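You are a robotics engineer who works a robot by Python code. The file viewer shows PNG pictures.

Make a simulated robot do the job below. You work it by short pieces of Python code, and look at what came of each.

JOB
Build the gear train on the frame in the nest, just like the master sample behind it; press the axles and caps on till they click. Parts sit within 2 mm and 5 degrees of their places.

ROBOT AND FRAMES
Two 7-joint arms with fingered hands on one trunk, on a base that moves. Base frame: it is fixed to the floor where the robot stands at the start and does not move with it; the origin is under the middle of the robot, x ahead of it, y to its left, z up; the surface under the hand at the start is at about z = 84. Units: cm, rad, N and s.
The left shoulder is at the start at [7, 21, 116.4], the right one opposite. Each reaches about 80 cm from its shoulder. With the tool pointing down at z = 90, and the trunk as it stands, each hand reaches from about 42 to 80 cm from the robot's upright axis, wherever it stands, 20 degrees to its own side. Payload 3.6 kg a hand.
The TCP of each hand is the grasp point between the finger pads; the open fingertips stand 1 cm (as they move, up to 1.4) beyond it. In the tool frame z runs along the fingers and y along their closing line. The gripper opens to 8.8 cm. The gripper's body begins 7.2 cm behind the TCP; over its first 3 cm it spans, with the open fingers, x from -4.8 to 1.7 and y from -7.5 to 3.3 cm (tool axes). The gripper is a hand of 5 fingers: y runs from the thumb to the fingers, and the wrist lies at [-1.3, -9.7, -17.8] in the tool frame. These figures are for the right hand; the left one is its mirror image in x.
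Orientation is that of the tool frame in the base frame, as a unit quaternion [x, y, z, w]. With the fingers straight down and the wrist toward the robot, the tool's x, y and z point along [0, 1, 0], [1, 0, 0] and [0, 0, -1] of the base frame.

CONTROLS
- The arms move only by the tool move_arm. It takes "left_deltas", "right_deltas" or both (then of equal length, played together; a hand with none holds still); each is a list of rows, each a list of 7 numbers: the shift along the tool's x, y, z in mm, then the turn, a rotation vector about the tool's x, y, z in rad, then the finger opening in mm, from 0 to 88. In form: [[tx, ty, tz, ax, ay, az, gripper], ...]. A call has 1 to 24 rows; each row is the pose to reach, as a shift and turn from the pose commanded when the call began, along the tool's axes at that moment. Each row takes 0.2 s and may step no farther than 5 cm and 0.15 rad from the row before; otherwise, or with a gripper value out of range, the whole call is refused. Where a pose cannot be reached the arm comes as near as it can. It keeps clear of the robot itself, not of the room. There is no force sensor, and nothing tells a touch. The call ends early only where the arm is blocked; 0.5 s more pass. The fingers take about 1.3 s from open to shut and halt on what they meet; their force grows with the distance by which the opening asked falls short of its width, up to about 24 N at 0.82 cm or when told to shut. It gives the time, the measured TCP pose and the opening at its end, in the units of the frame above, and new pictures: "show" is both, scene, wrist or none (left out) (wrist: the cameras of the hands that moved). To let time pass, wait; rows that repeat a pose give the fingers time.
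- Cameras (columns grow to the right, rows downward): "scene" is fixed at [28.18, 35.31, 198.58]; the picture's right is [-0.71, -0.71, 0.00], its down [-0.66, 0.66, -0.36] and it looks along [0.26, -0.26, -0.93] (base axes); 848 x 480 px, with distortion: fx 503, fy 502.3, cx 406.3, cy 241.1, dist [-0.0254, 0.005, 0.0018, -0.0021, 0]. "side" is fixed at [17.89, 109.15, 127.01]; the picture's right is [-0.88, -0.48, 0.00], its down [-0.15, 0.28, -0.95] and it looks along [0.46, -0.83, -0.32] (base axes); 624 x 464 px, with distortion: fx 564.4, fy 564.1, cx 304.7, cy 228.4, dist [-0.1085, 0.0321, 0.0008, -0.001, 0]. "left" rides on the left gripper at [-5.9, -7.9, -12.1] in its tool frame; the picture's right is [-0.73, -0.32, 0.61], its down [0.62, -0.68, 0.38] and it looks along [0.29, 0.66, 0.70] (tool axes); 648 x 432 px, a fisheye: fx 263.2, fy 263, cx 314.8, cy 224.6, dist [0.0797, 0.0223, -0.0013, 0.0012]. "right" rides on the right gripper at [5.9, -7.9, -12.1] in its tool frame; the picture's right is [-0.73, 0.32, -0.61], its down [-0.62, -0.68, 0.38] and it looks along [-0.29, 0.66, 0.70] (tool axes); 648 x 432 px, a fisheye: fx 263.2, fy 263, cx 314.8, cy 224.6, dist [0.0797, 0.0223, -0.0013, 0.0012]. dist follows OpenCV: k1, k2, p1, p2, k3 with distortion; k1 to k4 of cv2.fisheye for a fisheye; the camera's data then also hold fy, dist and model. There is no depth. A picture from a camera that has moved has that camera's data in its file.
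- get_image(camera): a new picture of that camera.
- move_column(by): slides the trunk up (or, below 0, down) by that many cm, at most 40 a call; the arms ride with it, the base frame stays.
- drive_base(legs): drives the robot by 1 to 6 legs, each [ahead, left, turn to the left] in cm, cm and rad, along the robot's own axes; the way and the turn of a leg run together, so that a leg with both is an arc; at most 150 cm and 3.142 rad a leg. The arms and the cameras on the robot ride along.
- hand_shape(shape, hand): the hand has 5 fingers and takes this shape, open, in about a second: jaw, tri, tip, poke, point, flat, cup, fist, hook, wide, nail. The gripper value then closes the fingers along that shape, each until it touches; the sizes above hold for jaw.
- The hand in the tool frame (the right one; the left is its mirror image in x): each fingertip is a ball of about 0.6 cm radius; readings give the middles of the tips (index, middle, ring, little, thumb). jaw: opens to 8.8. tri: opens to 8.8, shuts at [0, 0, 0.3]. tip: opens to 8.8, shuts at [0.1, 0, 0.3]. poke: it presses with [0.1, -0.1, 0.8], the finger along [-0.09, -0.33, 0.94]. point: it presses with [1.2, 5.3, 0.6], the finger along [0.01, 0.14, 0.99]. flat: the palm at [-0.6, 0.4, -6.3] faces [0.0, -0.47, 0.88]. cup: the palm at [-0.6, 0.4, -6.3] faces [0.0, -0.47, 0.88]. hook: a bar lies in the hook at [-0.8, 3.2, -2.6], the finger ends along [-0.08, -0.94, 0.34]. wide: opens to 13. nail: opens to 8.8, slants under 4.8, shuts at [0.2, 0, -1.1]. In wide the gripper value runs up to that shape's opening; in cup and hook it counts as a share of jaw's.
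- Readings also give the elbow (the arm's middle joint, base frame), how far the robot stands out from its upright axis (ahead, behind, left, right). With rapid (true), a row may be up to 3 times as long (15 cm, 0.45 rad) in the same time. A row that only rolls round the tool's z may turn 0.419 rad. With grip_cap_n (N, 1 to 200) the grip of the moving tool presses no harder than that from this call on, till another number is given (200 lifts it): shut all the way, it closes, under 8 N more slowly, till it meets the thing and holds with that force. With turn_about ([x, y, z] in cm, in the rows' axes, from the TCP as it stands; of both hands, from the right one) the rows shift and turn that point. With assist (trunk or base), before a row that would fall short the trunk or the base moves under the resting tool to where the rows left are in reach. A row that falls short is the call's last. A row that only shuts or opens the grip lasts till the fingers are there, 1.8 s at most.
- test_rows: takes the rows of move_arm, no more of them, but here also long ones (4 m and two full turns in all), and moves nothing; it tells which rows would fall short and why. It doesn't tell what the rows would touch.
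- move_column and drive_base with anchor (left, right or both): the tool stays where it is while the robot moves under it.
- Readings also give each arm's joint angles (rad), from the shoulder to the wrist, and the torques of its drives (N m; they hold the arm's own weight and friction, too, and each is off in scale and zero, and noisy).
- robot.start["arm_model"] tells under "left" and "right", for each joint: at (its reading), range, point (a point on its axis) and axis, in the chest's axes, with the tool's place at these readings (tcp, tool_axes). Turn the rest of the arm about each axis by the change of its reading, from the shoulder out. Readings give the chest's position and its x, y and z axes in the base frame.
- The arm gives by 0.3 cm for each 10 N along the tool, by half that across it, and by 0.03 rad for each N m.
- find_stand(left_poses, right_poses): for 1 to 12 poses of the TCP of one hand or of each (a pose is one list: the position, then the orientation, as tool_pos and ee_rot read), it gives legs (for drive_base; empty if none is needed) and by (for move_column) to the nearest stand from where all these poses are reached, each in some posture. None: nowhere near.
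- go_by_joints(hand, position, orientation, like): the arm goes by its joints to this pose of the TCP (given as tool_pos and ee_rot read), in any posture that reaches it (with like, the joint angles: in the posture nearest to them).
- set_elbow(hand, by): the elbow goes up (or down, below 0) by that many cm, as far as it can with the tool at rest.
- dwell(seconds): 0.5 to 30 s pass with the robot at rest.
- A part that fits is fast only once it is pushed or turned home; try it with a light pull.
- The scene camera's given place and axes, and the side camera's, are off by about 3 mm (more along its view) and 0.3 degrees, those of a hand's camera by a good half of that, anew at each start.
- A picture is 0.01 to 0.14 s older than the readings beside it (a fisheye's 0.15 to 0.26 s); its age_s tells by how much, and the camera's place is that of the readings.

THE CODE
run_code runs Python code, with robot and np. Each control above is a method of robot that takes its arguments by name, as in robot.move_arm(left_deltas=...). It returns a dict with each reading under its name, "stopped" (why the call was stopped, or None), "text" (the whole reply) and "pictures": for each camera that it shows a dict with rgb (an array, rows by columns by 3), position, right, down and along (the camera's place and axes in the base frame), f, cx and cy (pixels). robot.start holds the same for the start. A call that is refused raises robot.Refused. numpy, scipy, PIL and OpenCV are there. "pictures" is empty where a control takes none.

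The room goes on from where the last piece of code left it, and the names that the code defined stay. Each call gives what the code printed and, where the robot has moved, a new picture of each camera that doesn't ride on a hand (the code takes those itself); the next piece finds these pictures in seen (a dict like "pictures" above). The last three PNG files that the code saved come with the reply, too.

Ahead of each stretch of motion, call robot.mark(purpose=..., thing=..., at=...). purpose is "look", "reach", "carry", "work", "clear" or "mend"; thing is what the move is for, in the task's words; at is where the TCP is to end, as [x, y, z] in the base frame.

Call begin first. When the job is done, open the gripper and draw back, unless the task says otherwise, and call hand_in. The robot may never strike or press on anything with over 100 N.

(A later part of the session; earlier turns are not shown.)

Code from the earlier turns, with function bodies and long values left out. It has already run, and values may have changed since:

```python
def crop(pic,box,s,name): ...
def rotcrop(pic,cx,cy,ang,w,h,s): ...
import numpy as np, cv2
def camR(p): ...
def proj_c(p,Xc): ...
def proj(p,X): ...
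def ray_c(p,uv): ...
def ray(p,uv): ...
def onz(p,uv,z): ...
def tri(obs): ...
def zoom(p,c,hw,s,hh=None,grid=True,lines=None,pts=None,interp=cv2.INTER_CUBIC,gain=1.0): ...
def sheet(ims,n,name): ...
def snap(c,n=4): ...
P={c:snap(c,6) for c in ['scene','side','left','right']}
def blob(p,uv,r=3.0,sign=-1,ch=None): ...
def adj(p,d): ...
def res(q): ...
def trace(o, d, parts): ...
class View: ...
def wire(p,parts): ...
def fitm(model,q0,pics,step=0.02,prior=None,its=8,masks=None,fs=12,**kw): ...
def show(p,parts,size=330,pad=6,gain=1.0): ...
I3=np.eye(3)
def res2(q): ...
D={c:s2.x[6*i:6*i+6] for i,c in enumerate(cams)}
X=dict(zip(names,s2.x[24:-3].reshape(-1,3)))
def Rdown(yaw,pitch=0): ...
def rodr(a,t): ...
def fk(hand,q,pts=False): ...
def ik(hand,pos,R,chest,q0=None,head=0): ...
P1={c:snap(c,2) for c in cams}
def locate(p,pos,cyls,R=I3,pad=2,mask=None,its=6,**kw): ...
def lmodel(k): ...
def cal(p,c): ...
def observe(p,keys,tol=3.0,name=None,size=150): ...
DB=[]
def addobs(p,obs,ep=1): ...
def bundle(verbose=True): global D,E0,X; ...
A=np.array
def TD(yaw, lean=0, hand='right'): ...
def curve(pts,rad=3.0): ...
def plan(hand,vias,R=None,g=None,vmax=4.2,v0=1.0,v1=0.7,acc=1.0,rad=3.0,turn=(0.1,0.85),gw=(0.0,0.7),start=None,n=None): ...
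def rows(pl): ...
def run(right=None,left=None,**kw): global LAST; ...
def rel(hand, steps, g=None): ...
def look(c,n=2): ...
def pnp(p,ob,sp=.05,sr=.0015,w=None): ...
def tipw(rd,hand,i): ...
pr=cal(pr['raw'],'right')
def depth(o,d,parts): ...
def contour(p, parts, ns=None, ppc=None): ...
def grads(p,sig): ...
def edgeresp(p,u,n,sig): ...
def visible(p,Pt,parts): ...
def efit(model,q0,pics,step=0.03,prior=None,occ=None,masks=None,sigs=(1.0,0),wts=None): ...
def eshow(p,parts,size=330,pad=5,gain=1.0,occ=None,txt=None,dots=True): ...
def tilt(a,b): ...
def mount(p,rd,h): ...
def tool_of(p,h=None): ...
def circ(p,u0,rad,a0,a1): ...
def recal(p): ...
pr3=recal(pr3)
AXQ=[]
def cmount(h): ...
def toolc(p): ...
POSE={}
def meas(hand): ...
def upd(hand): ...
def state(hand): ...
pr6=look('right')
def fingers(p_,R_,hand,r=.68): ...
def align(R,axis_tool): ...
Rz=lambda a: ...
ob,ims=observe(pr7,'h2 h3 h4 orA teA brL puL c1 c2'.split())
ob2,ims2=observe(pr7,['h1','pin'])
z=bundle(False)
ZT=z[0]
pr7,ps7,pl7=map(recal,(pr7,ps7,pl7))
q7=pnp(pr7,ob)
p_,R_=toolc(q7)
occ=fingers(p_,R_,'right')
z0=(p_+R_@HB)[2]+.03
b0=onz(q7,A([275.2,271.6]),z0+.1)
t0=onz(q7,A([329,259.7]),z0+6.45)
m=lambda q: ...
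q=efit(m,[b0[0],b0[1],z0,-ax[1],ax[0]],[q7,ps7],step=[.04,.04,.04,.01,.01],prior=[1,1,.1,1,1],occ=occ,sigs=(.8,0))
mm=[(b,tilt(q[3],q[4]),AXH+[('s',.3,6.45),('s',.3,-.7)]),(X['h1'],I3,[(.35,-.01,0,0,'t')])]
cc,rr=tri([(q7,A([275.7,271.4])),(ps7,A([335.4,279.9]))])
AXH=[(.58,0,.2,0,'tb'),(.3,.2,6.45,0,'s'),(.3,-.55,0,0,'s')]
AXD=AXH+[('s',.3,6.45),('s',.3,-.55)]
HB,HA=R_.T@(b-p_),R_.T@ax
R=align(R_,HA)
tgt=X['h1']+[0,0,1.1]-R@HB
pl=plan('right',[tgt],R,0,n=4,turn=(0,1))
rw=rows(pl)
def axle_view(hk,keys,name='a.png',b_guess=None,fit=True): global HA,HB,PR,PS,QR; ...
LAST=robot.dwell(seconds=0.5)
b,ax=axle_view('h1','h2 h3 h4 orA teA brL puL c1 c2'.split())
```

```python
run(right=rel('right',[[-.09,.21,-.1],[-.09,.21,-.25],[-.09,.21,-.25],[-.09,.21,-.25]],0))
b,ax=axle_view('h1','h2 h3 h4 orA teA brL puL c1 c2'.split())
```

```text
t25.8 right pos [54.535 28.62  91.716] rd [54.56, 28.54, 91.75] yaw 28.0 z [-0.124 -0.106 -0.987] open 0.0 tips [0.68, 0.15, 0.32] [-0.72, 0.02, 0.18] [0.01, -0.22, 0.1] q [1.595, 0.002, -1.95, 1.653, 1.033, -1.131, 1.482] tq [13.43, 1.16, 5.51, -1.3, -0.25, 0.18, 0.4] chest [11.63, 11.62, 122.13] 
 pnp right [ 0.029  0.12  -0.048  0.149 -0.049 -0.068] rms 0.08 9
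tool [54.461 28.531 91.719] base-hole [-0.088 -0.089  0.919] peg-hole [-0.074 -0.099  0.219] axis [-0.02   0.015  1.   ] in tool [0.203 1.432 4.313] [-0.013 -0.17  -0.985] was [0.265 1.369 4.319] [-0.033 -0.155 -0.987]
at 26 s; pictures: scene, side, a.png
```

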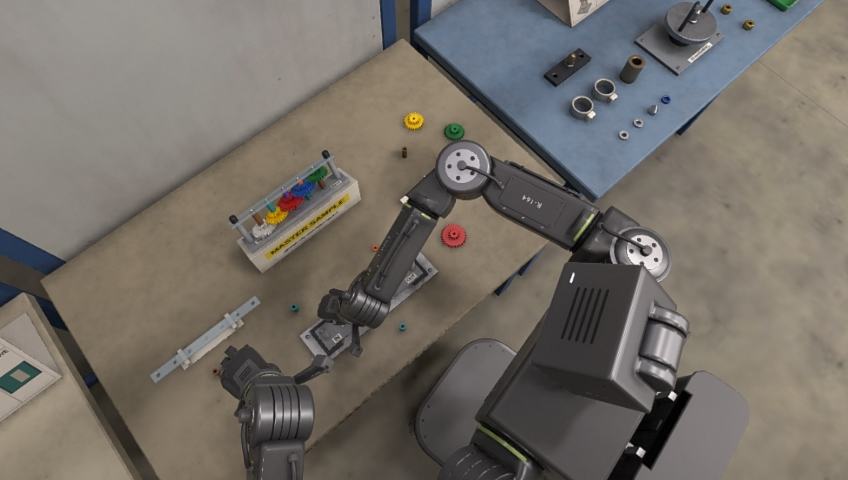

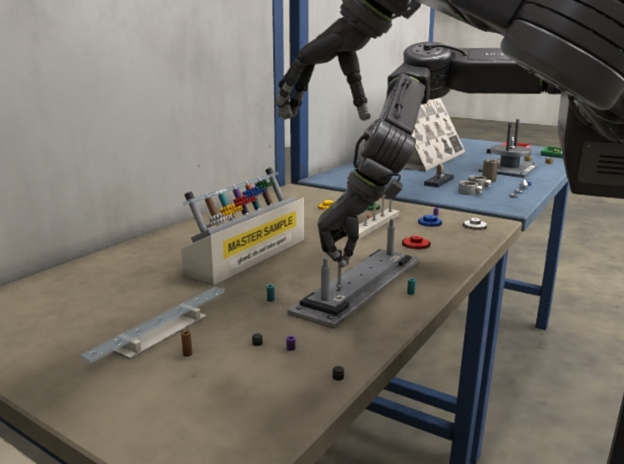

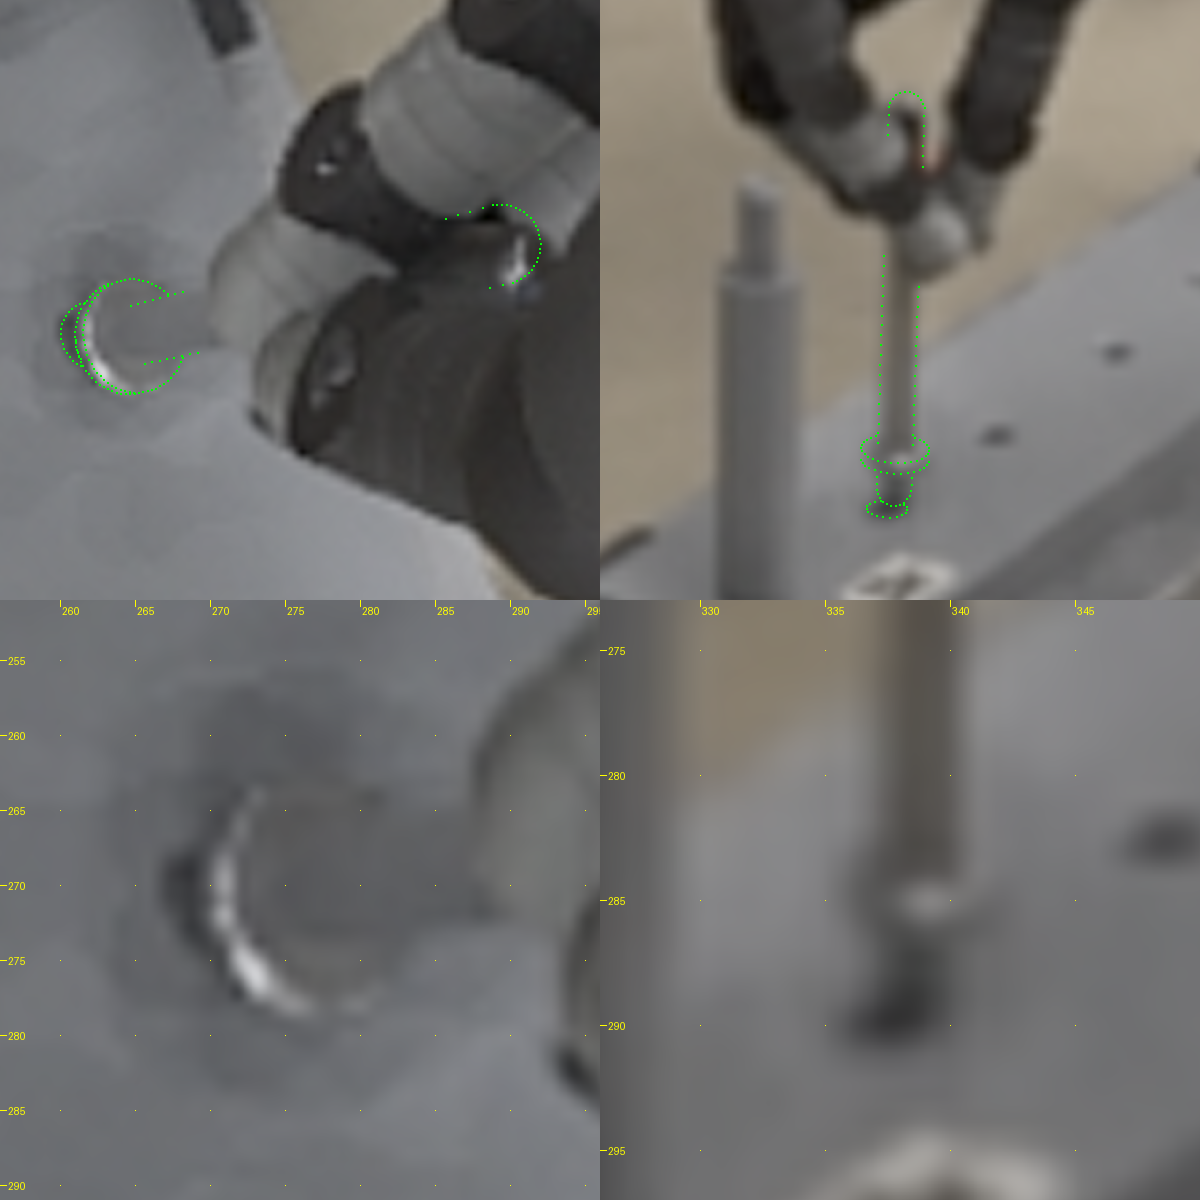

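```python
run(right=rel('right',[[.06,.10,-.1],[.06,.10,-.3],[.06,.10,-.55],[.06,.10,-.75],[.06,.10,-.75],[.06,.10,-.75]],0))
b,ax=axle_view('h1','h2 h3 h4 orA teA brL puL c1 c2'.split())
```

```text
t27.1 right pos [54.702 28.696 90.972] rd [54.71, 28.66, 91.01] yaw 28.0 z [-0.122 -0.108 -0.987] open 0.0 tips [0.68, 0.15, 0.32] [-0.72, 0.02, 0.18] [0.01, -0.22, 0.1] q [1.58, -0.005, -1.958, 1.634, 1.021, -1.121, 1.478] tq [13.52, 0.17, 5.54, -1.23, -0.26, 0.11, 0.45] chest [11.63, 11.62, 122.13] 
 pnp right [ 0.067  0.103 -0.076  0.122  0.106 -0.096] rms 0.12 9
tool [54.637 28.592 91.006] base-hole [0.081 0.063 0.167] peg-hole [ 0.091  0.065 -0.533] axis [-0.014 -0.003  1.   ] in tool [0.294 1.473 4.343] [-0.032 -0.172 -0.984] was [0.265 1.369 4.319] [-0.033 -0.155 -0.987]
at 27 s; pictures: scene, side, a.png
```

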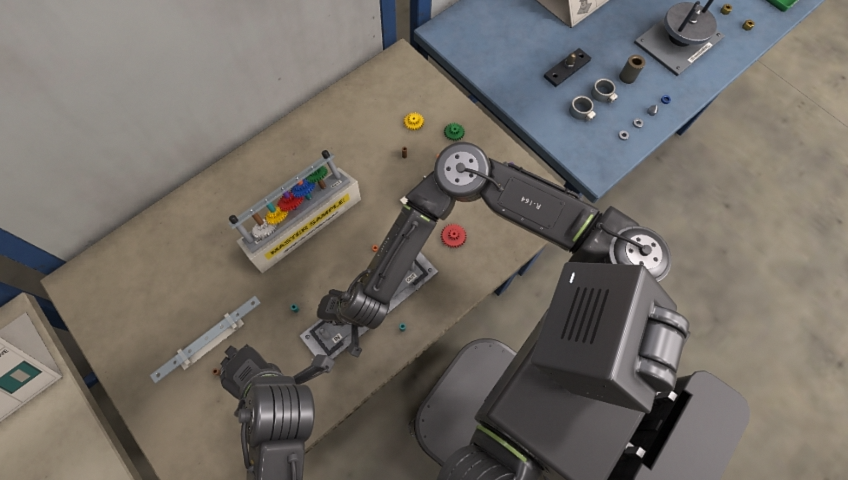

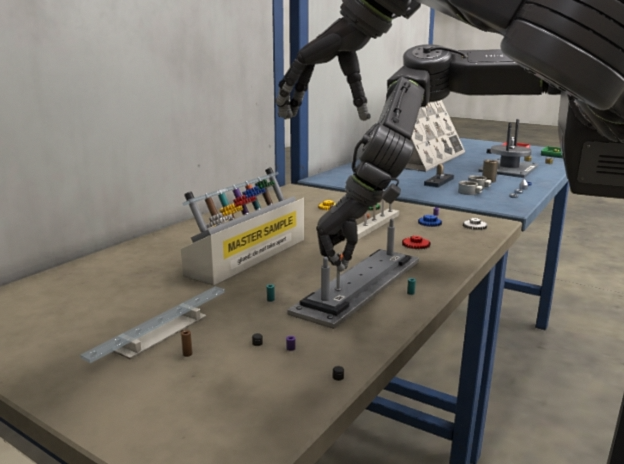

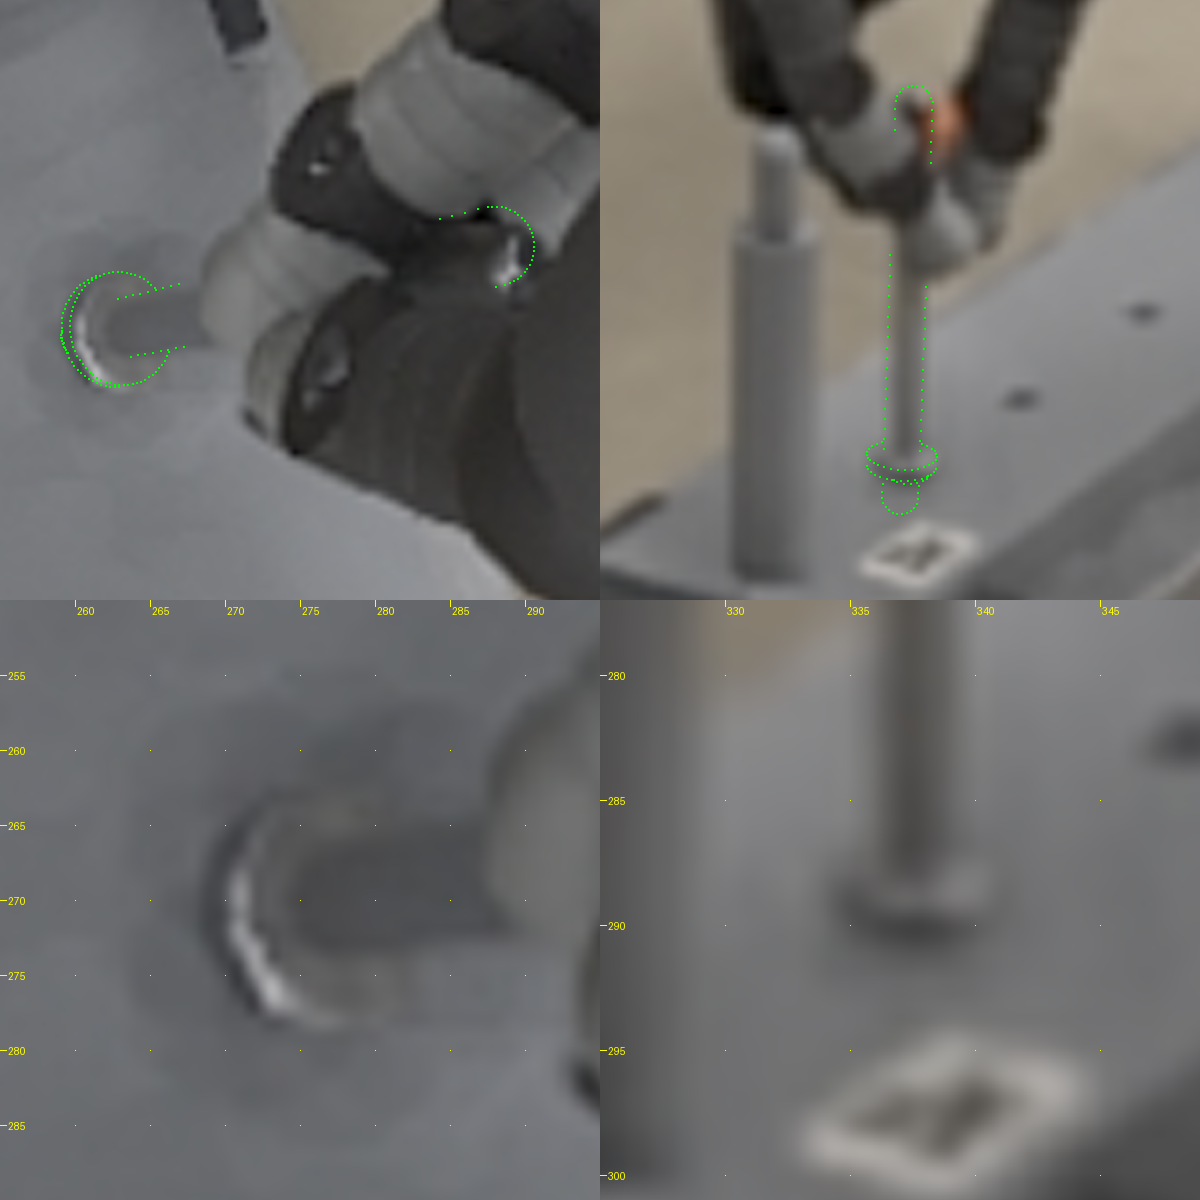

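```python
robot.mark(purpose='work',thing='axle 1 (press into the frame)',at=[54.6,28.6,90.4])
run(right=rel('right',[[-.04,-.02,-.2],[-.04,-.02,-.4],[-.04,-.02,-.6],[-.04,-.02,-.6],[-.04,-.02,-.6]],0))
PRa,PSa=PR,PS
HB=HB-[0,0,.4]
b,ax=axle_view('h1','h2 h3 h4 orA teA brL puL c1 c2'.split())
sheet([zoom(p,(338,287),10,25,gain=1.2) for p in(PSa,PS)],2,'b.png')
```

```text
t28.2 right pos [54.696 28.637 90.477] rd [54.64, 28.67, 90.41] yaw 28.0 z [-0.122 -0.106 -0.987] open 0.0 tips [0.68, 0.15, 0.32] [-0.72, 0.07, 0.15] [-0.05, -0.09, 0.11] q [1.569, -0.009, -1.963, 1.628, 1.009, -1.117, 1.484] tq [12.09, 0.38, 4.18, -0.45, 0.01, 0.1, 0.47] chest [11.58, 11.59, 122.13] 
 pnp right [-0.115  0.032 -0.064  0.046  0.041 -0.025] rms 0.15 9
tool [54.594 28.633 90.492] base-hole [0.009 0.009 0.073] peg-hole [-0.009  0.014 -0.627] axis [ 0.027 -0.006  1.   ] in tool [0.206 1.333 3.944] [-0.054 -0.137 -0.989] was [0.265 1.369 3.919] [-0.033 -0.155 -0.987]
at 28 s; pictures: scene, side, a.png, b.png
```

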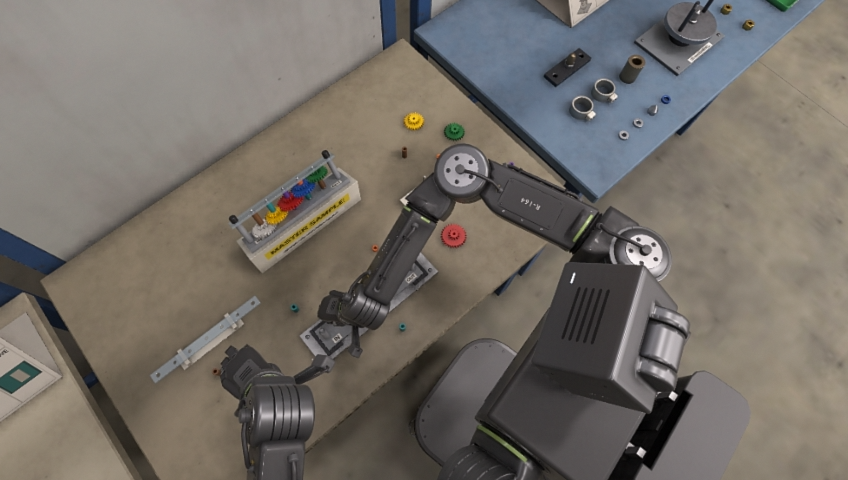

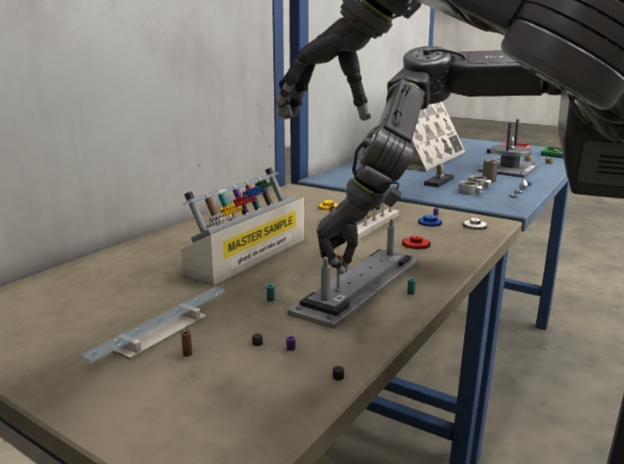

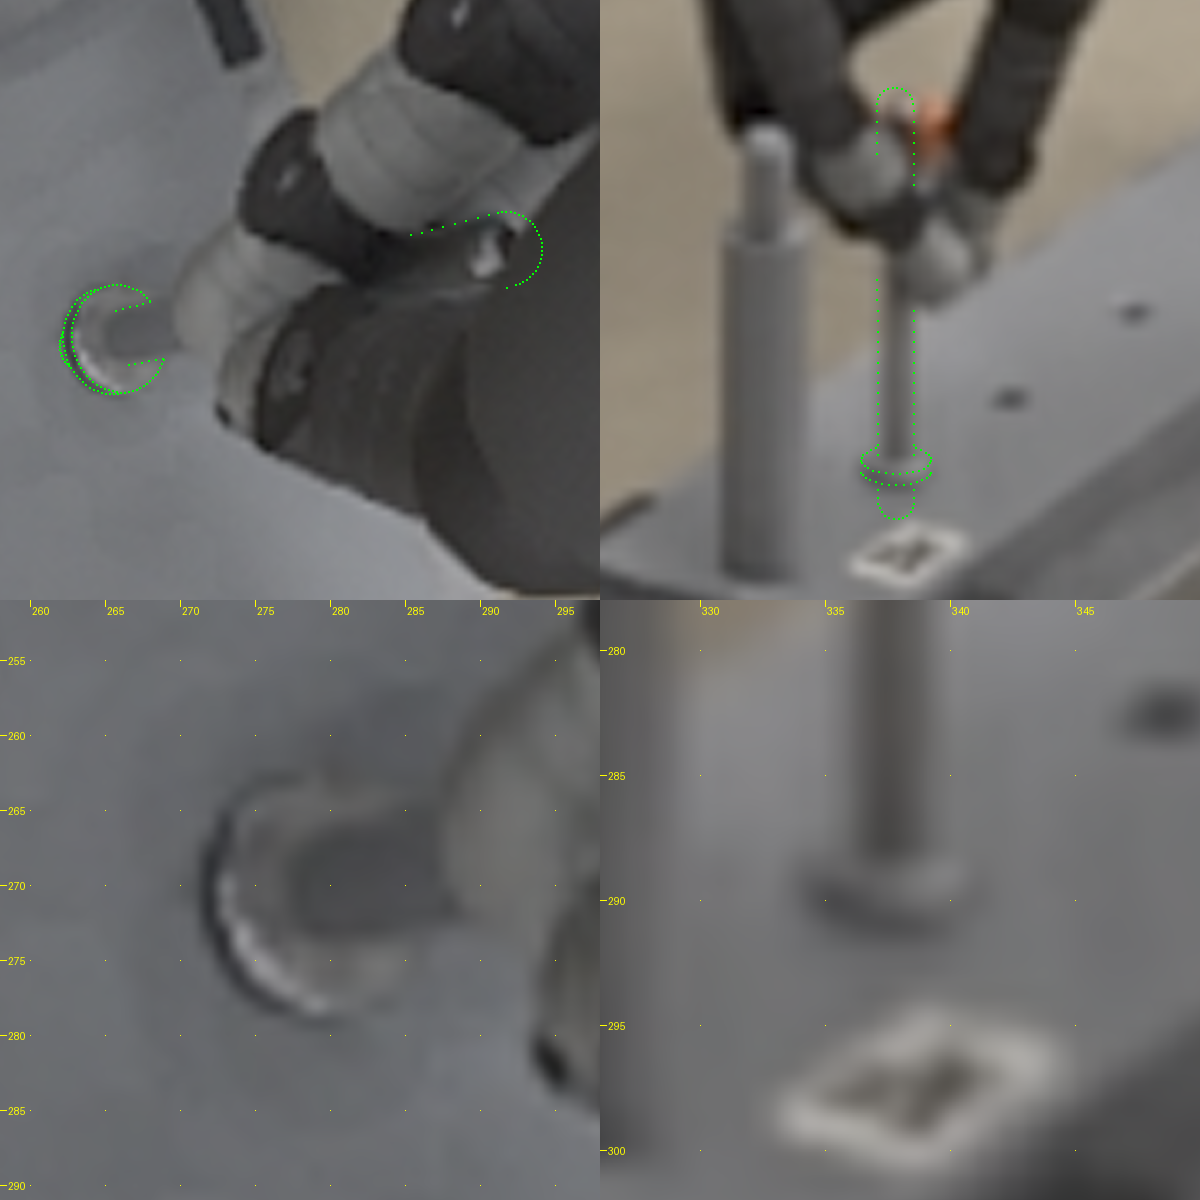

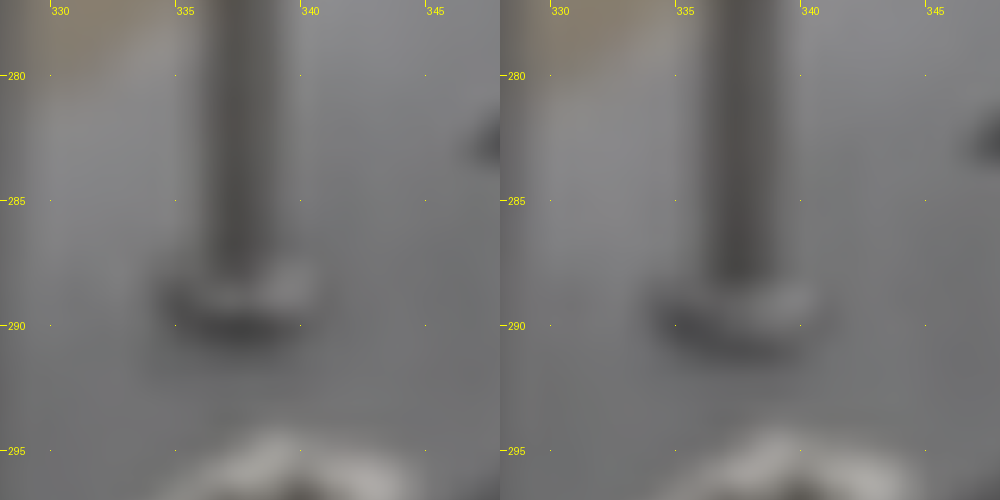

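```python
print(LAST['clock'])
robot.mark(purpose='work',thing='axle 1 (light pull to check it)',at=[54.6,28.6,91.2])
PSb=PS
run(right=rel('right',[[0,0,.25],[0,0,.5],[0,0,.7],[0,0,.7],[0,0,.7]],0))
PS=look('side',3); PR=look('right')
sheet([zoom(p,(338,272),16,14,26,gain=1.2) for p in(PSb,PS)]+[zoom(PR,(298,268),42,8,32,gain=1.5)],3,'b.png')
```

```text
28.2
t29.3 right pos [54.669 28.7   91.023] rd [54.71, 28.68, 91.04] yaw 28.0 z [-0.125 -0.109 -0.986] open 0.0 tips [0.68, 0.15, 0.32] [-0.64, 0.15, 0.24] [-0.05, -0.09, 0.11] q [1.576, -0.009, -1.962, 1.632, 1.018, -1.119, 1.484] tq [15.54, -0.36, 7.47, -1.38, -0.57, 0.41, 0.48] chest [11.79, 11.45, 122.44]
at 29 s; pictures: scene, side
```

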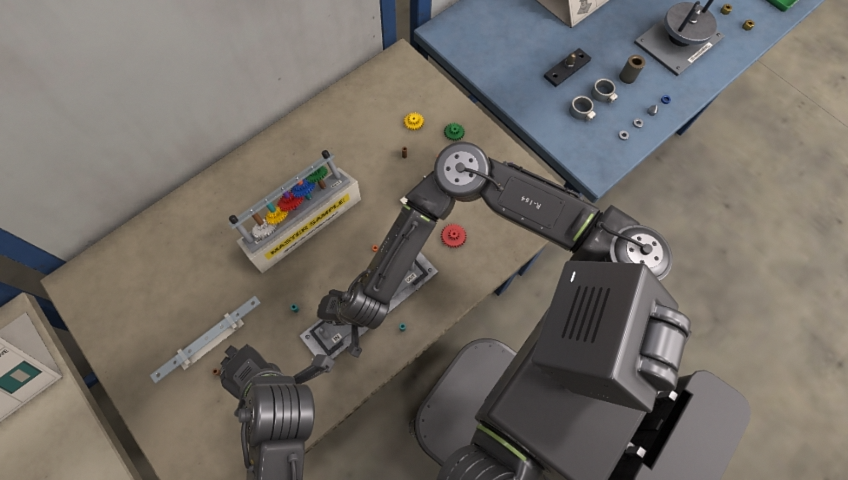

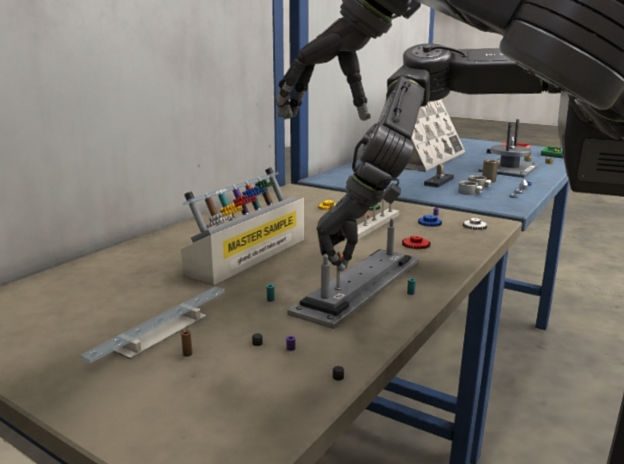

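View /workdir/runs/start0/b.png

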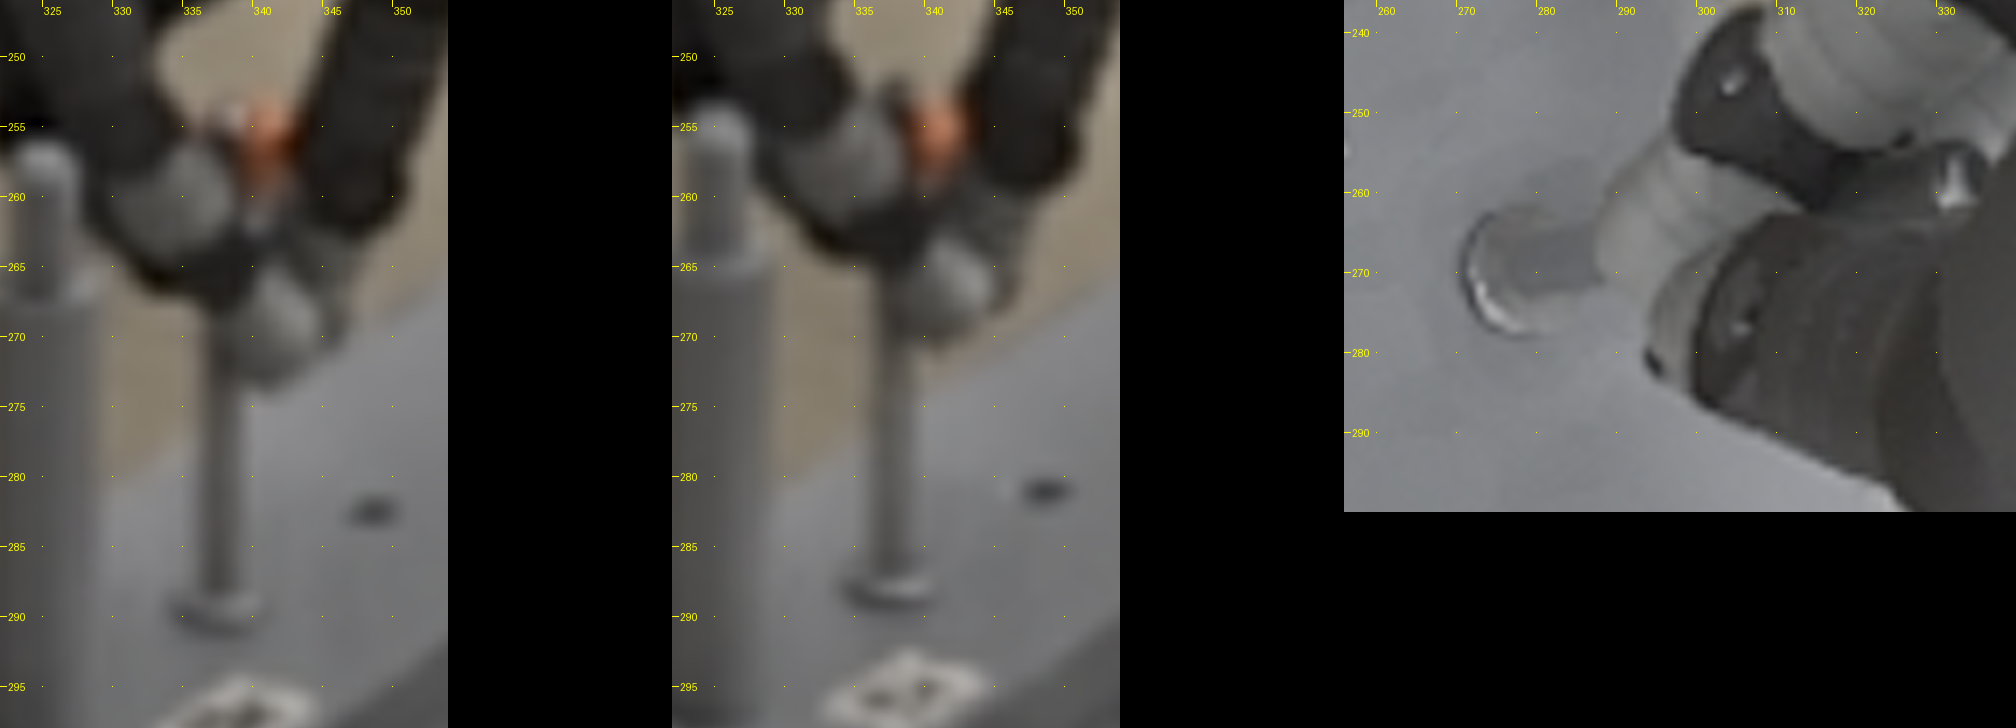

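```python
robot.mark(purpose='clear',thing='axle 1',at=[54.7,28.7,89.6])
run(right=rel('right',[[0,0,-.25],[0,0,-.5],[0,0,-.7],[0,0,-1.0],[0,0,-1.3],[0,0,-1.55],[0,0,-1.7],[0,0,-1.7],[0,0,-1.7]],[0,0,0,3,8,14,22,26,26]))
PS=look('side',3); PR=look('right')
sheet([zoom(p,(345,280),40,7,40,gain=1.2) for p in(recal(cal(P1['side'],'side')),PS)]+[zoom(PR,(298,268),56,5,56,gain=1.5)],2,'b.png')
ob,ims=observe(PS,'h2 h3 h4 h5 pin pout'.split()); print({k:v-proj(PS,X[k]) for k,v in ob.items()})
print({k:v-DB[2][2][k] for k,v in ob.items()})
```

```text
t31.5 right pos [54.603 28.617 89.451] rd [54.59, 28.59, 89.42] yaw 27.9 z [-0.122 -0.107 -0.987] open 2.55 tips [0.82, 1.95, 0.27] [-0.67, 1.92, 0.38] [-0.06, -2.0, 0.17] q [1.541, -0.014, -1.981, 1.609, 0.983, -1.103, 1.491] tq [13.78, 0.62, 5.63, -0.93, -0.19, 0.07, 0.44] chest [11.77, 11.49, 122.44] 
{'h2': array([-0.468,  0.189]), 'h3': array([-0.004,  0.081]), 'h4': array([-0.572, -0.098]), 'h5': array([-0.026, -0.044]), 'pin': array([0.005, 0.059]), 'pout': array([-0.393,  0.552])}
{'h2': array([-0.469,  0.105]), 'h3': array([-0.275,  0.024]), 'h4': array([-0.612, -0.03 ]), 'h5': array([-0.288,  0.094]), 'pin': array([-0.033,  0.062]), 'pout': array([-0.276,  0.652])}
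at 32 s; pictures: scene, side, b.png
```

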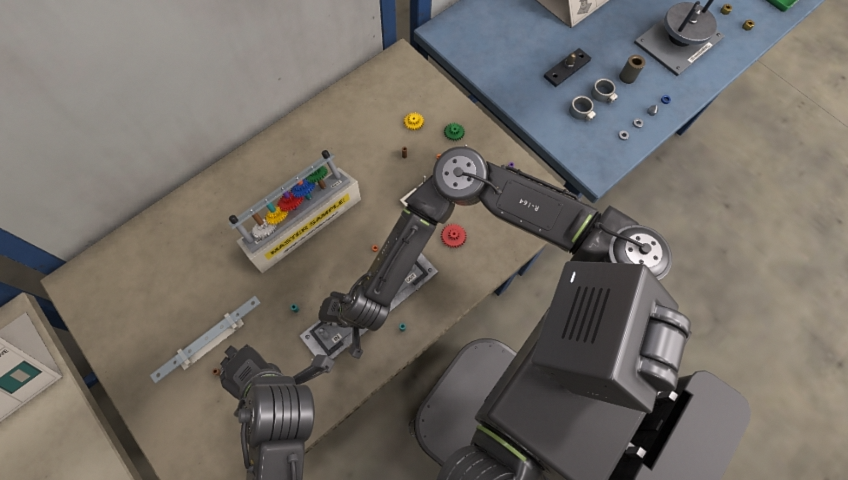

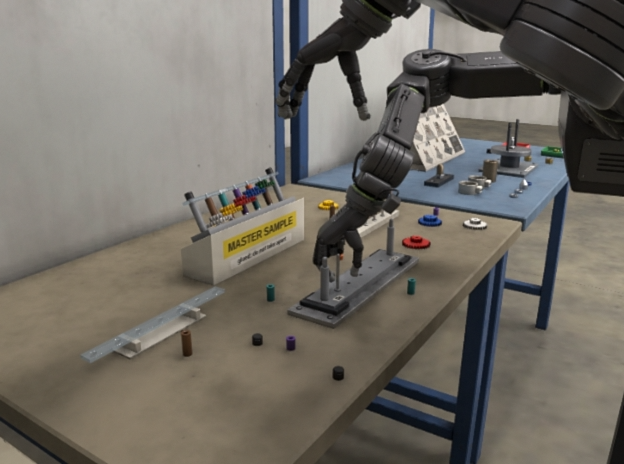

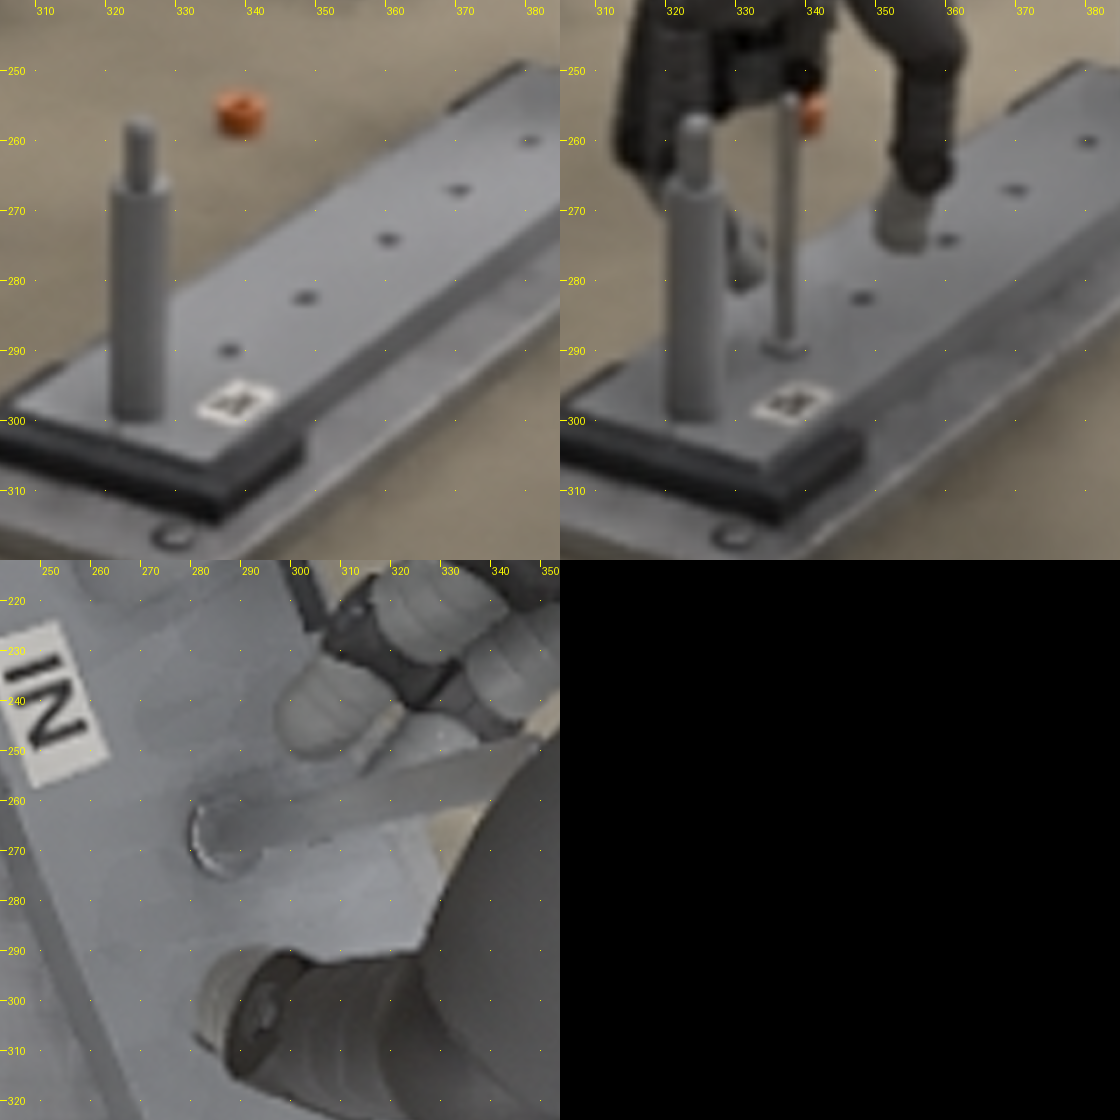

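```python
Q=[]
for p in(pr,pr3,pr6):
    p=recal(p); ob,_=observe(p,'orA yel gre'.split()); Q.append(pnp(p,ob))
s0=cal(P1['side'],'side'); ZR=ZT+1.38
RA={}; ims=[]
for i in range(1,5):
    pics=[p for k,p in enumerate(Q) if not(i==1 and k==1)]+[s0,cal(P['left'],'left'),cal(P['right'],'right')]
    m=lambda q:[(A([q[0],q[1],ZR]),I3,[(.58,0,.2,0,'tb'),(.3,.2,6.3,0,'s')])]
    q=efit(m,AXQ[i]+[.05,0],pics,step=.04,sigs=(.8,0)); RA[i+1]=np.r_[q,ZR]; print(i+1,q)
    ims+=[eshow(p,[(RA[i+1],I3,AXH[:2]+[('s',.3,6.45)])],330) for p in(Q[0],Q[2],s0)]
sheet(ims,3,'a.png')
hole=locate(Q[2],[66.55,-4.25,ZR],[(.33,-.001,0,0)])[0]; print('rack hole 1',onz(Q[2],hole,ZR))
```

```text
pnp right [-0.007 -0.022 -0.021 -0.056 -0.003  0.016] rms 0.06 3
 pnp right [-0.023  0.003  0.001  0.023  0.051 -0.073] rms 0.03 3
 pnp right [-0.041  0.078  0.068 -0.012  0.111  0.15 ] rms 0.06 2
2 [66.16  -8.751]
3 [ 65.79  -13.263]
4 [ 65.427 -17.78 ]
5 [ 64.907 -22.035]
rack hole 1 [66.464 -4.249 85.5  ]
at 32 s; pictures: a.png
```

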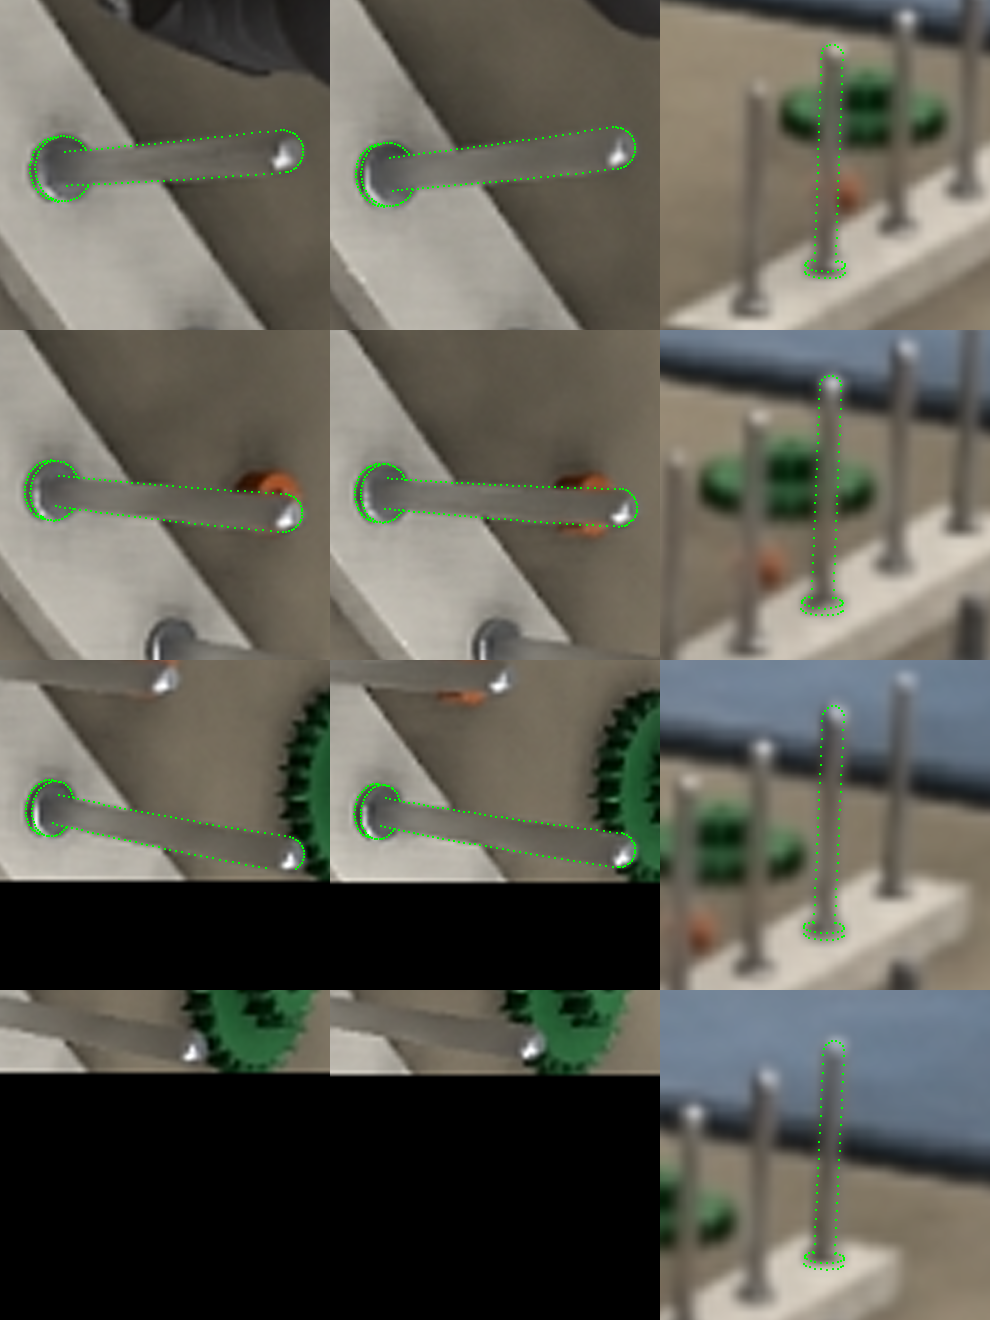

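```python
RA={2:A([66.13,-8.74,ZR]),3:A([65.77,-13.25,ZR]),4:A([65.40,-17.75,ZR]),5:A([65.03,-22.24,ZR])}
GB=A([0.0,0.72,4.5])   # axle base in the tool frame
def settle(rw,n=2): return rw+[rw[-1]]*n
def reach_axle(i):
    R=TD(20); tgt=RA[i]-R@GB; p0,R0=meas('right')
    robot.mark(purpose='reach',thing=f'axle {i}',at=[float(x) for x in tgt])
    pl=plan('right',[A([p0[0],p0[1],98.0]),A([p0[0]+6,p0[1]-6,98.5]),A([tgt[0],tgt[1],98.0]),tgt],R,26,vmax=4.4,v0=1.2,v1=.5,acc=.8,rad=[2.6,5,3.0],turn=(.15,.8))
    rw=settle(rows(pl),2); print(len(rw)); run(right=rw)
def check_axle(i,keys):
    global PR,QR
    PR=look('right'); ob,_=observe(PR,keys); QR=pnp(PR,ob) if len(ob)>1 else PR; p_,R_=toolc(QR)
    m=lambda q:[(A([q[0],q[1],ZR]),I3,[(.58,0,.2,0,'tb'),(.3,.2,5.0,0,'s')])]
    q=efit(m,RA[i][:2],[QR],step=.04,sigs=(.8,0),occ=fingers(p_,R_,'right'),prior=[.15,.15]); b=np.r_[q,ZR]
    print('axle',b,'in tool',R_.T@(b-p_),'map',R_.T@(RA[i]-p_)); POSE['right']=(p_,R_)
    sheet([eshow(QR,[(b,I3,AXD[:2]+[('s',.3,6.45)])],600,pad=12,gain=1.3),zoom(QR,(324,216),324,1.3,216,grid=False)],2,'a.png')
    return b
reach_axle(2); b=check_axle(2,'orA yel gre brR'.split())
```

```text
19
t36.1 right pos [65.461 -8.977 89.837] rd [65.49, -9.03, 89.82] yaw 20.0 z [ 0.001 -0.001 -1.   ] open 2.55 tips [0.74, 1.86, 0.27] [-0.67, 1.92, 0.38] [-0.06, -2.0, 0.17] q [1.637, 1.11, -2.142, 1.932, 0.763, -0.635, 1.065] tq [10.75, -0.4, 5.73, -0.22, -0.11, 0.23, 0.48] chest [11.6, 11.36, 122.34] 
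 pnp right [ 0.008  0.051  0.032  0.349 -0.03   0.154] rms 0.39 3
axle [66.169 -8.66  85.5  ] in tool [0.115 0.842 4.301] map [0.052 0.778 4.302]
at 36 s; pictures: scene, side, a.png
```

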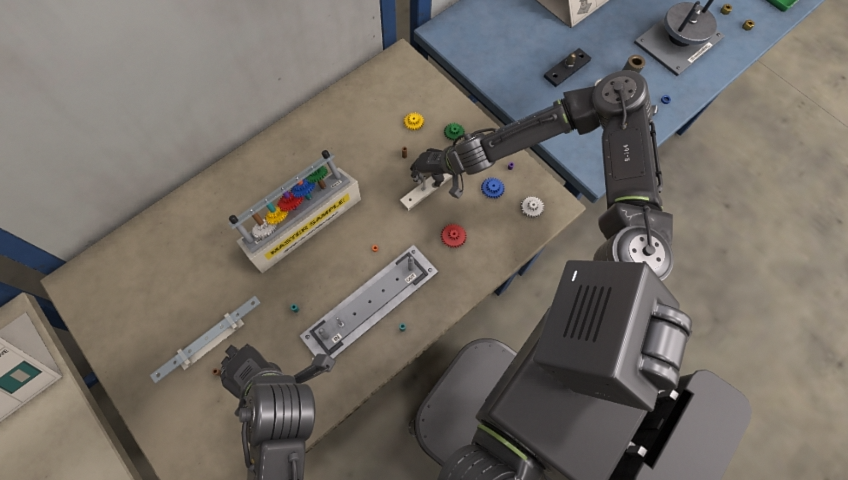

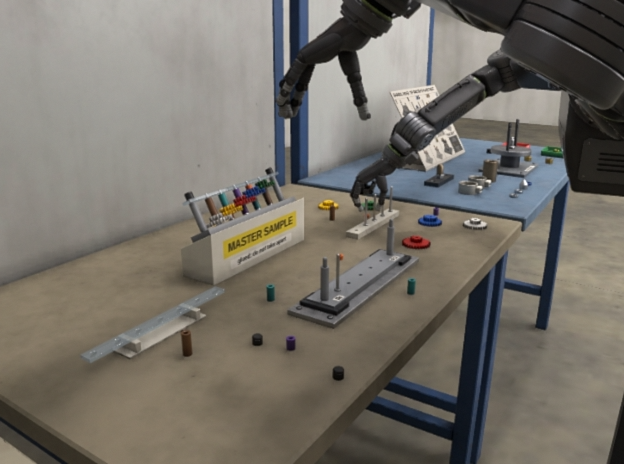

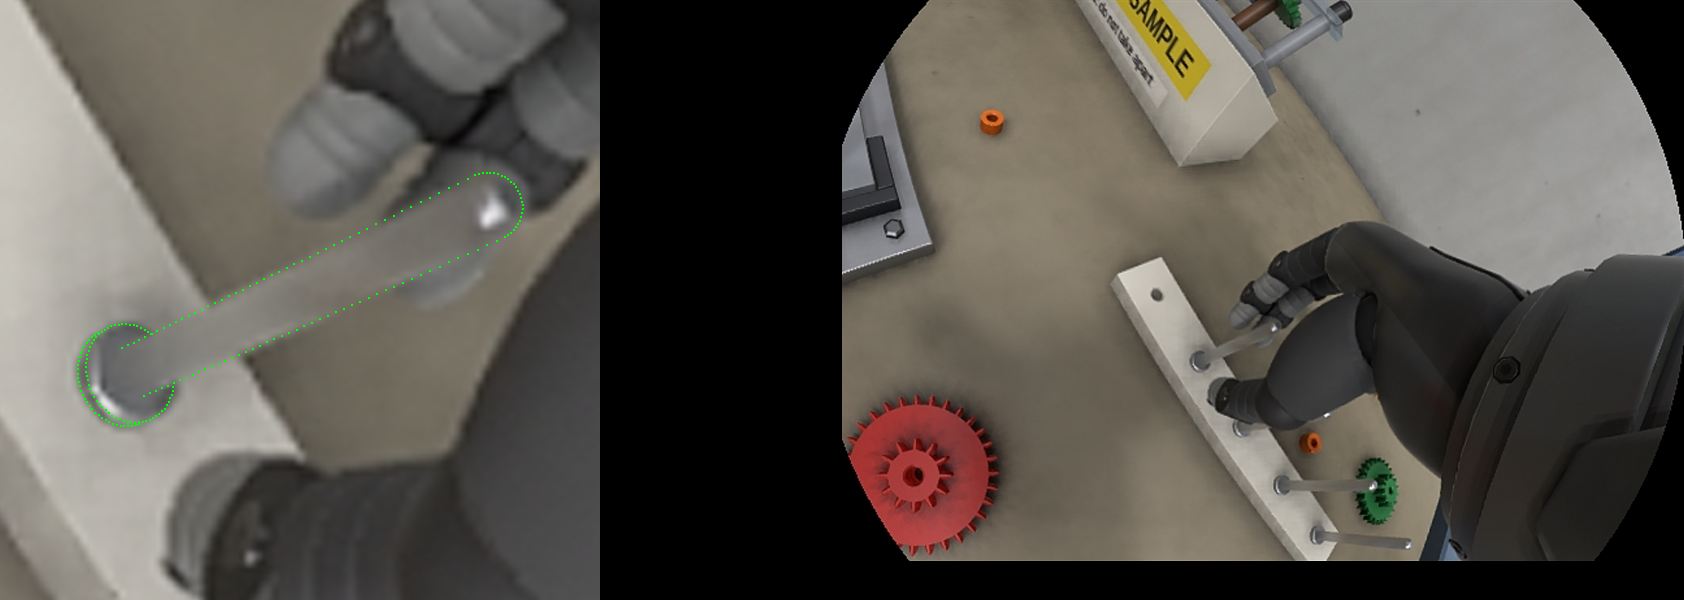

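```python
from matplotlib.path import Path as MPath
```

```text
Traceback (most recent call last):
  File "code45", line 2, in <module>
    from matplotlib.path import Path as MPath
ModuleNotFoundError: No module named 'matplotlib'
at 36 s; pictures: none, as the robot has not moved
```

```python
HPOLY=A([(288,232),(338,190),(383,166),(455,186),(560,203),(648,192),(648,432),(455,432),(438,352),(402,308),(345,332),(290,322),(276,305)],np.float32)
def inhand(p,u,m=6):
    if p['cam'] not in('left','right'): return False
    x=u[0] if p['cam']=='right' else 629.6-u[0]
    return cv2.pointPolygonTest(HPOLY,(float(x),float(u[1])),True)>-m or np.hypot(u[0]-314.8,u[1]-224.6)>322
GONE=set()
def marks(p,keys=None,name=None):
    keys=[k for k in(keys or X) if k not in GONE and k not in('pin','pout') and not inhand(p,proj(p,X[k]),10)]
    ob,ims=observe(p,keys,size=120)
    if name and ims: sheet(ims,8,name)
    return ob
GONE|={'h1'}
rw=[[.8,.8,0,0,0,0,16],[.8,.8,0,0,0,0,0]]; rw=settle(rw,3)
run(right=rw,grip_cap_n=12)
PR=look('right'); PS=look('side',3); p_,R_=toolc(PR)
mm=[(b,I3,AXD[:2]+[('s',.3,6.45)])]
sheet([eshow(PR,mm,600,pad=12,gain=1.4),eshow(PS,mm,600,pad=10,gain=1.5)],2,'a.png')
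```

```text
t38.4 right pos [65.394 -8.928 89.78 ] rd [65.42, -8.9, 89.83] yaw 19.9 z [ 0.002  0.    -1.   ] open 0.0 tips [0.75, 0.01, 0.07] [-0.94, -0.08, 0.06] [0.02, 0.18, -0.09] q [1.634, 1.107, -2.14, 1.93, 0.759, -0.635, 1.068] tq [11.15, -0.05, 5.59, -0.33, -0.12, 0.29, 0.46] chest [11.6, 11.36, 122.34]
at 38 s; pictures: scene, side, a.png
```

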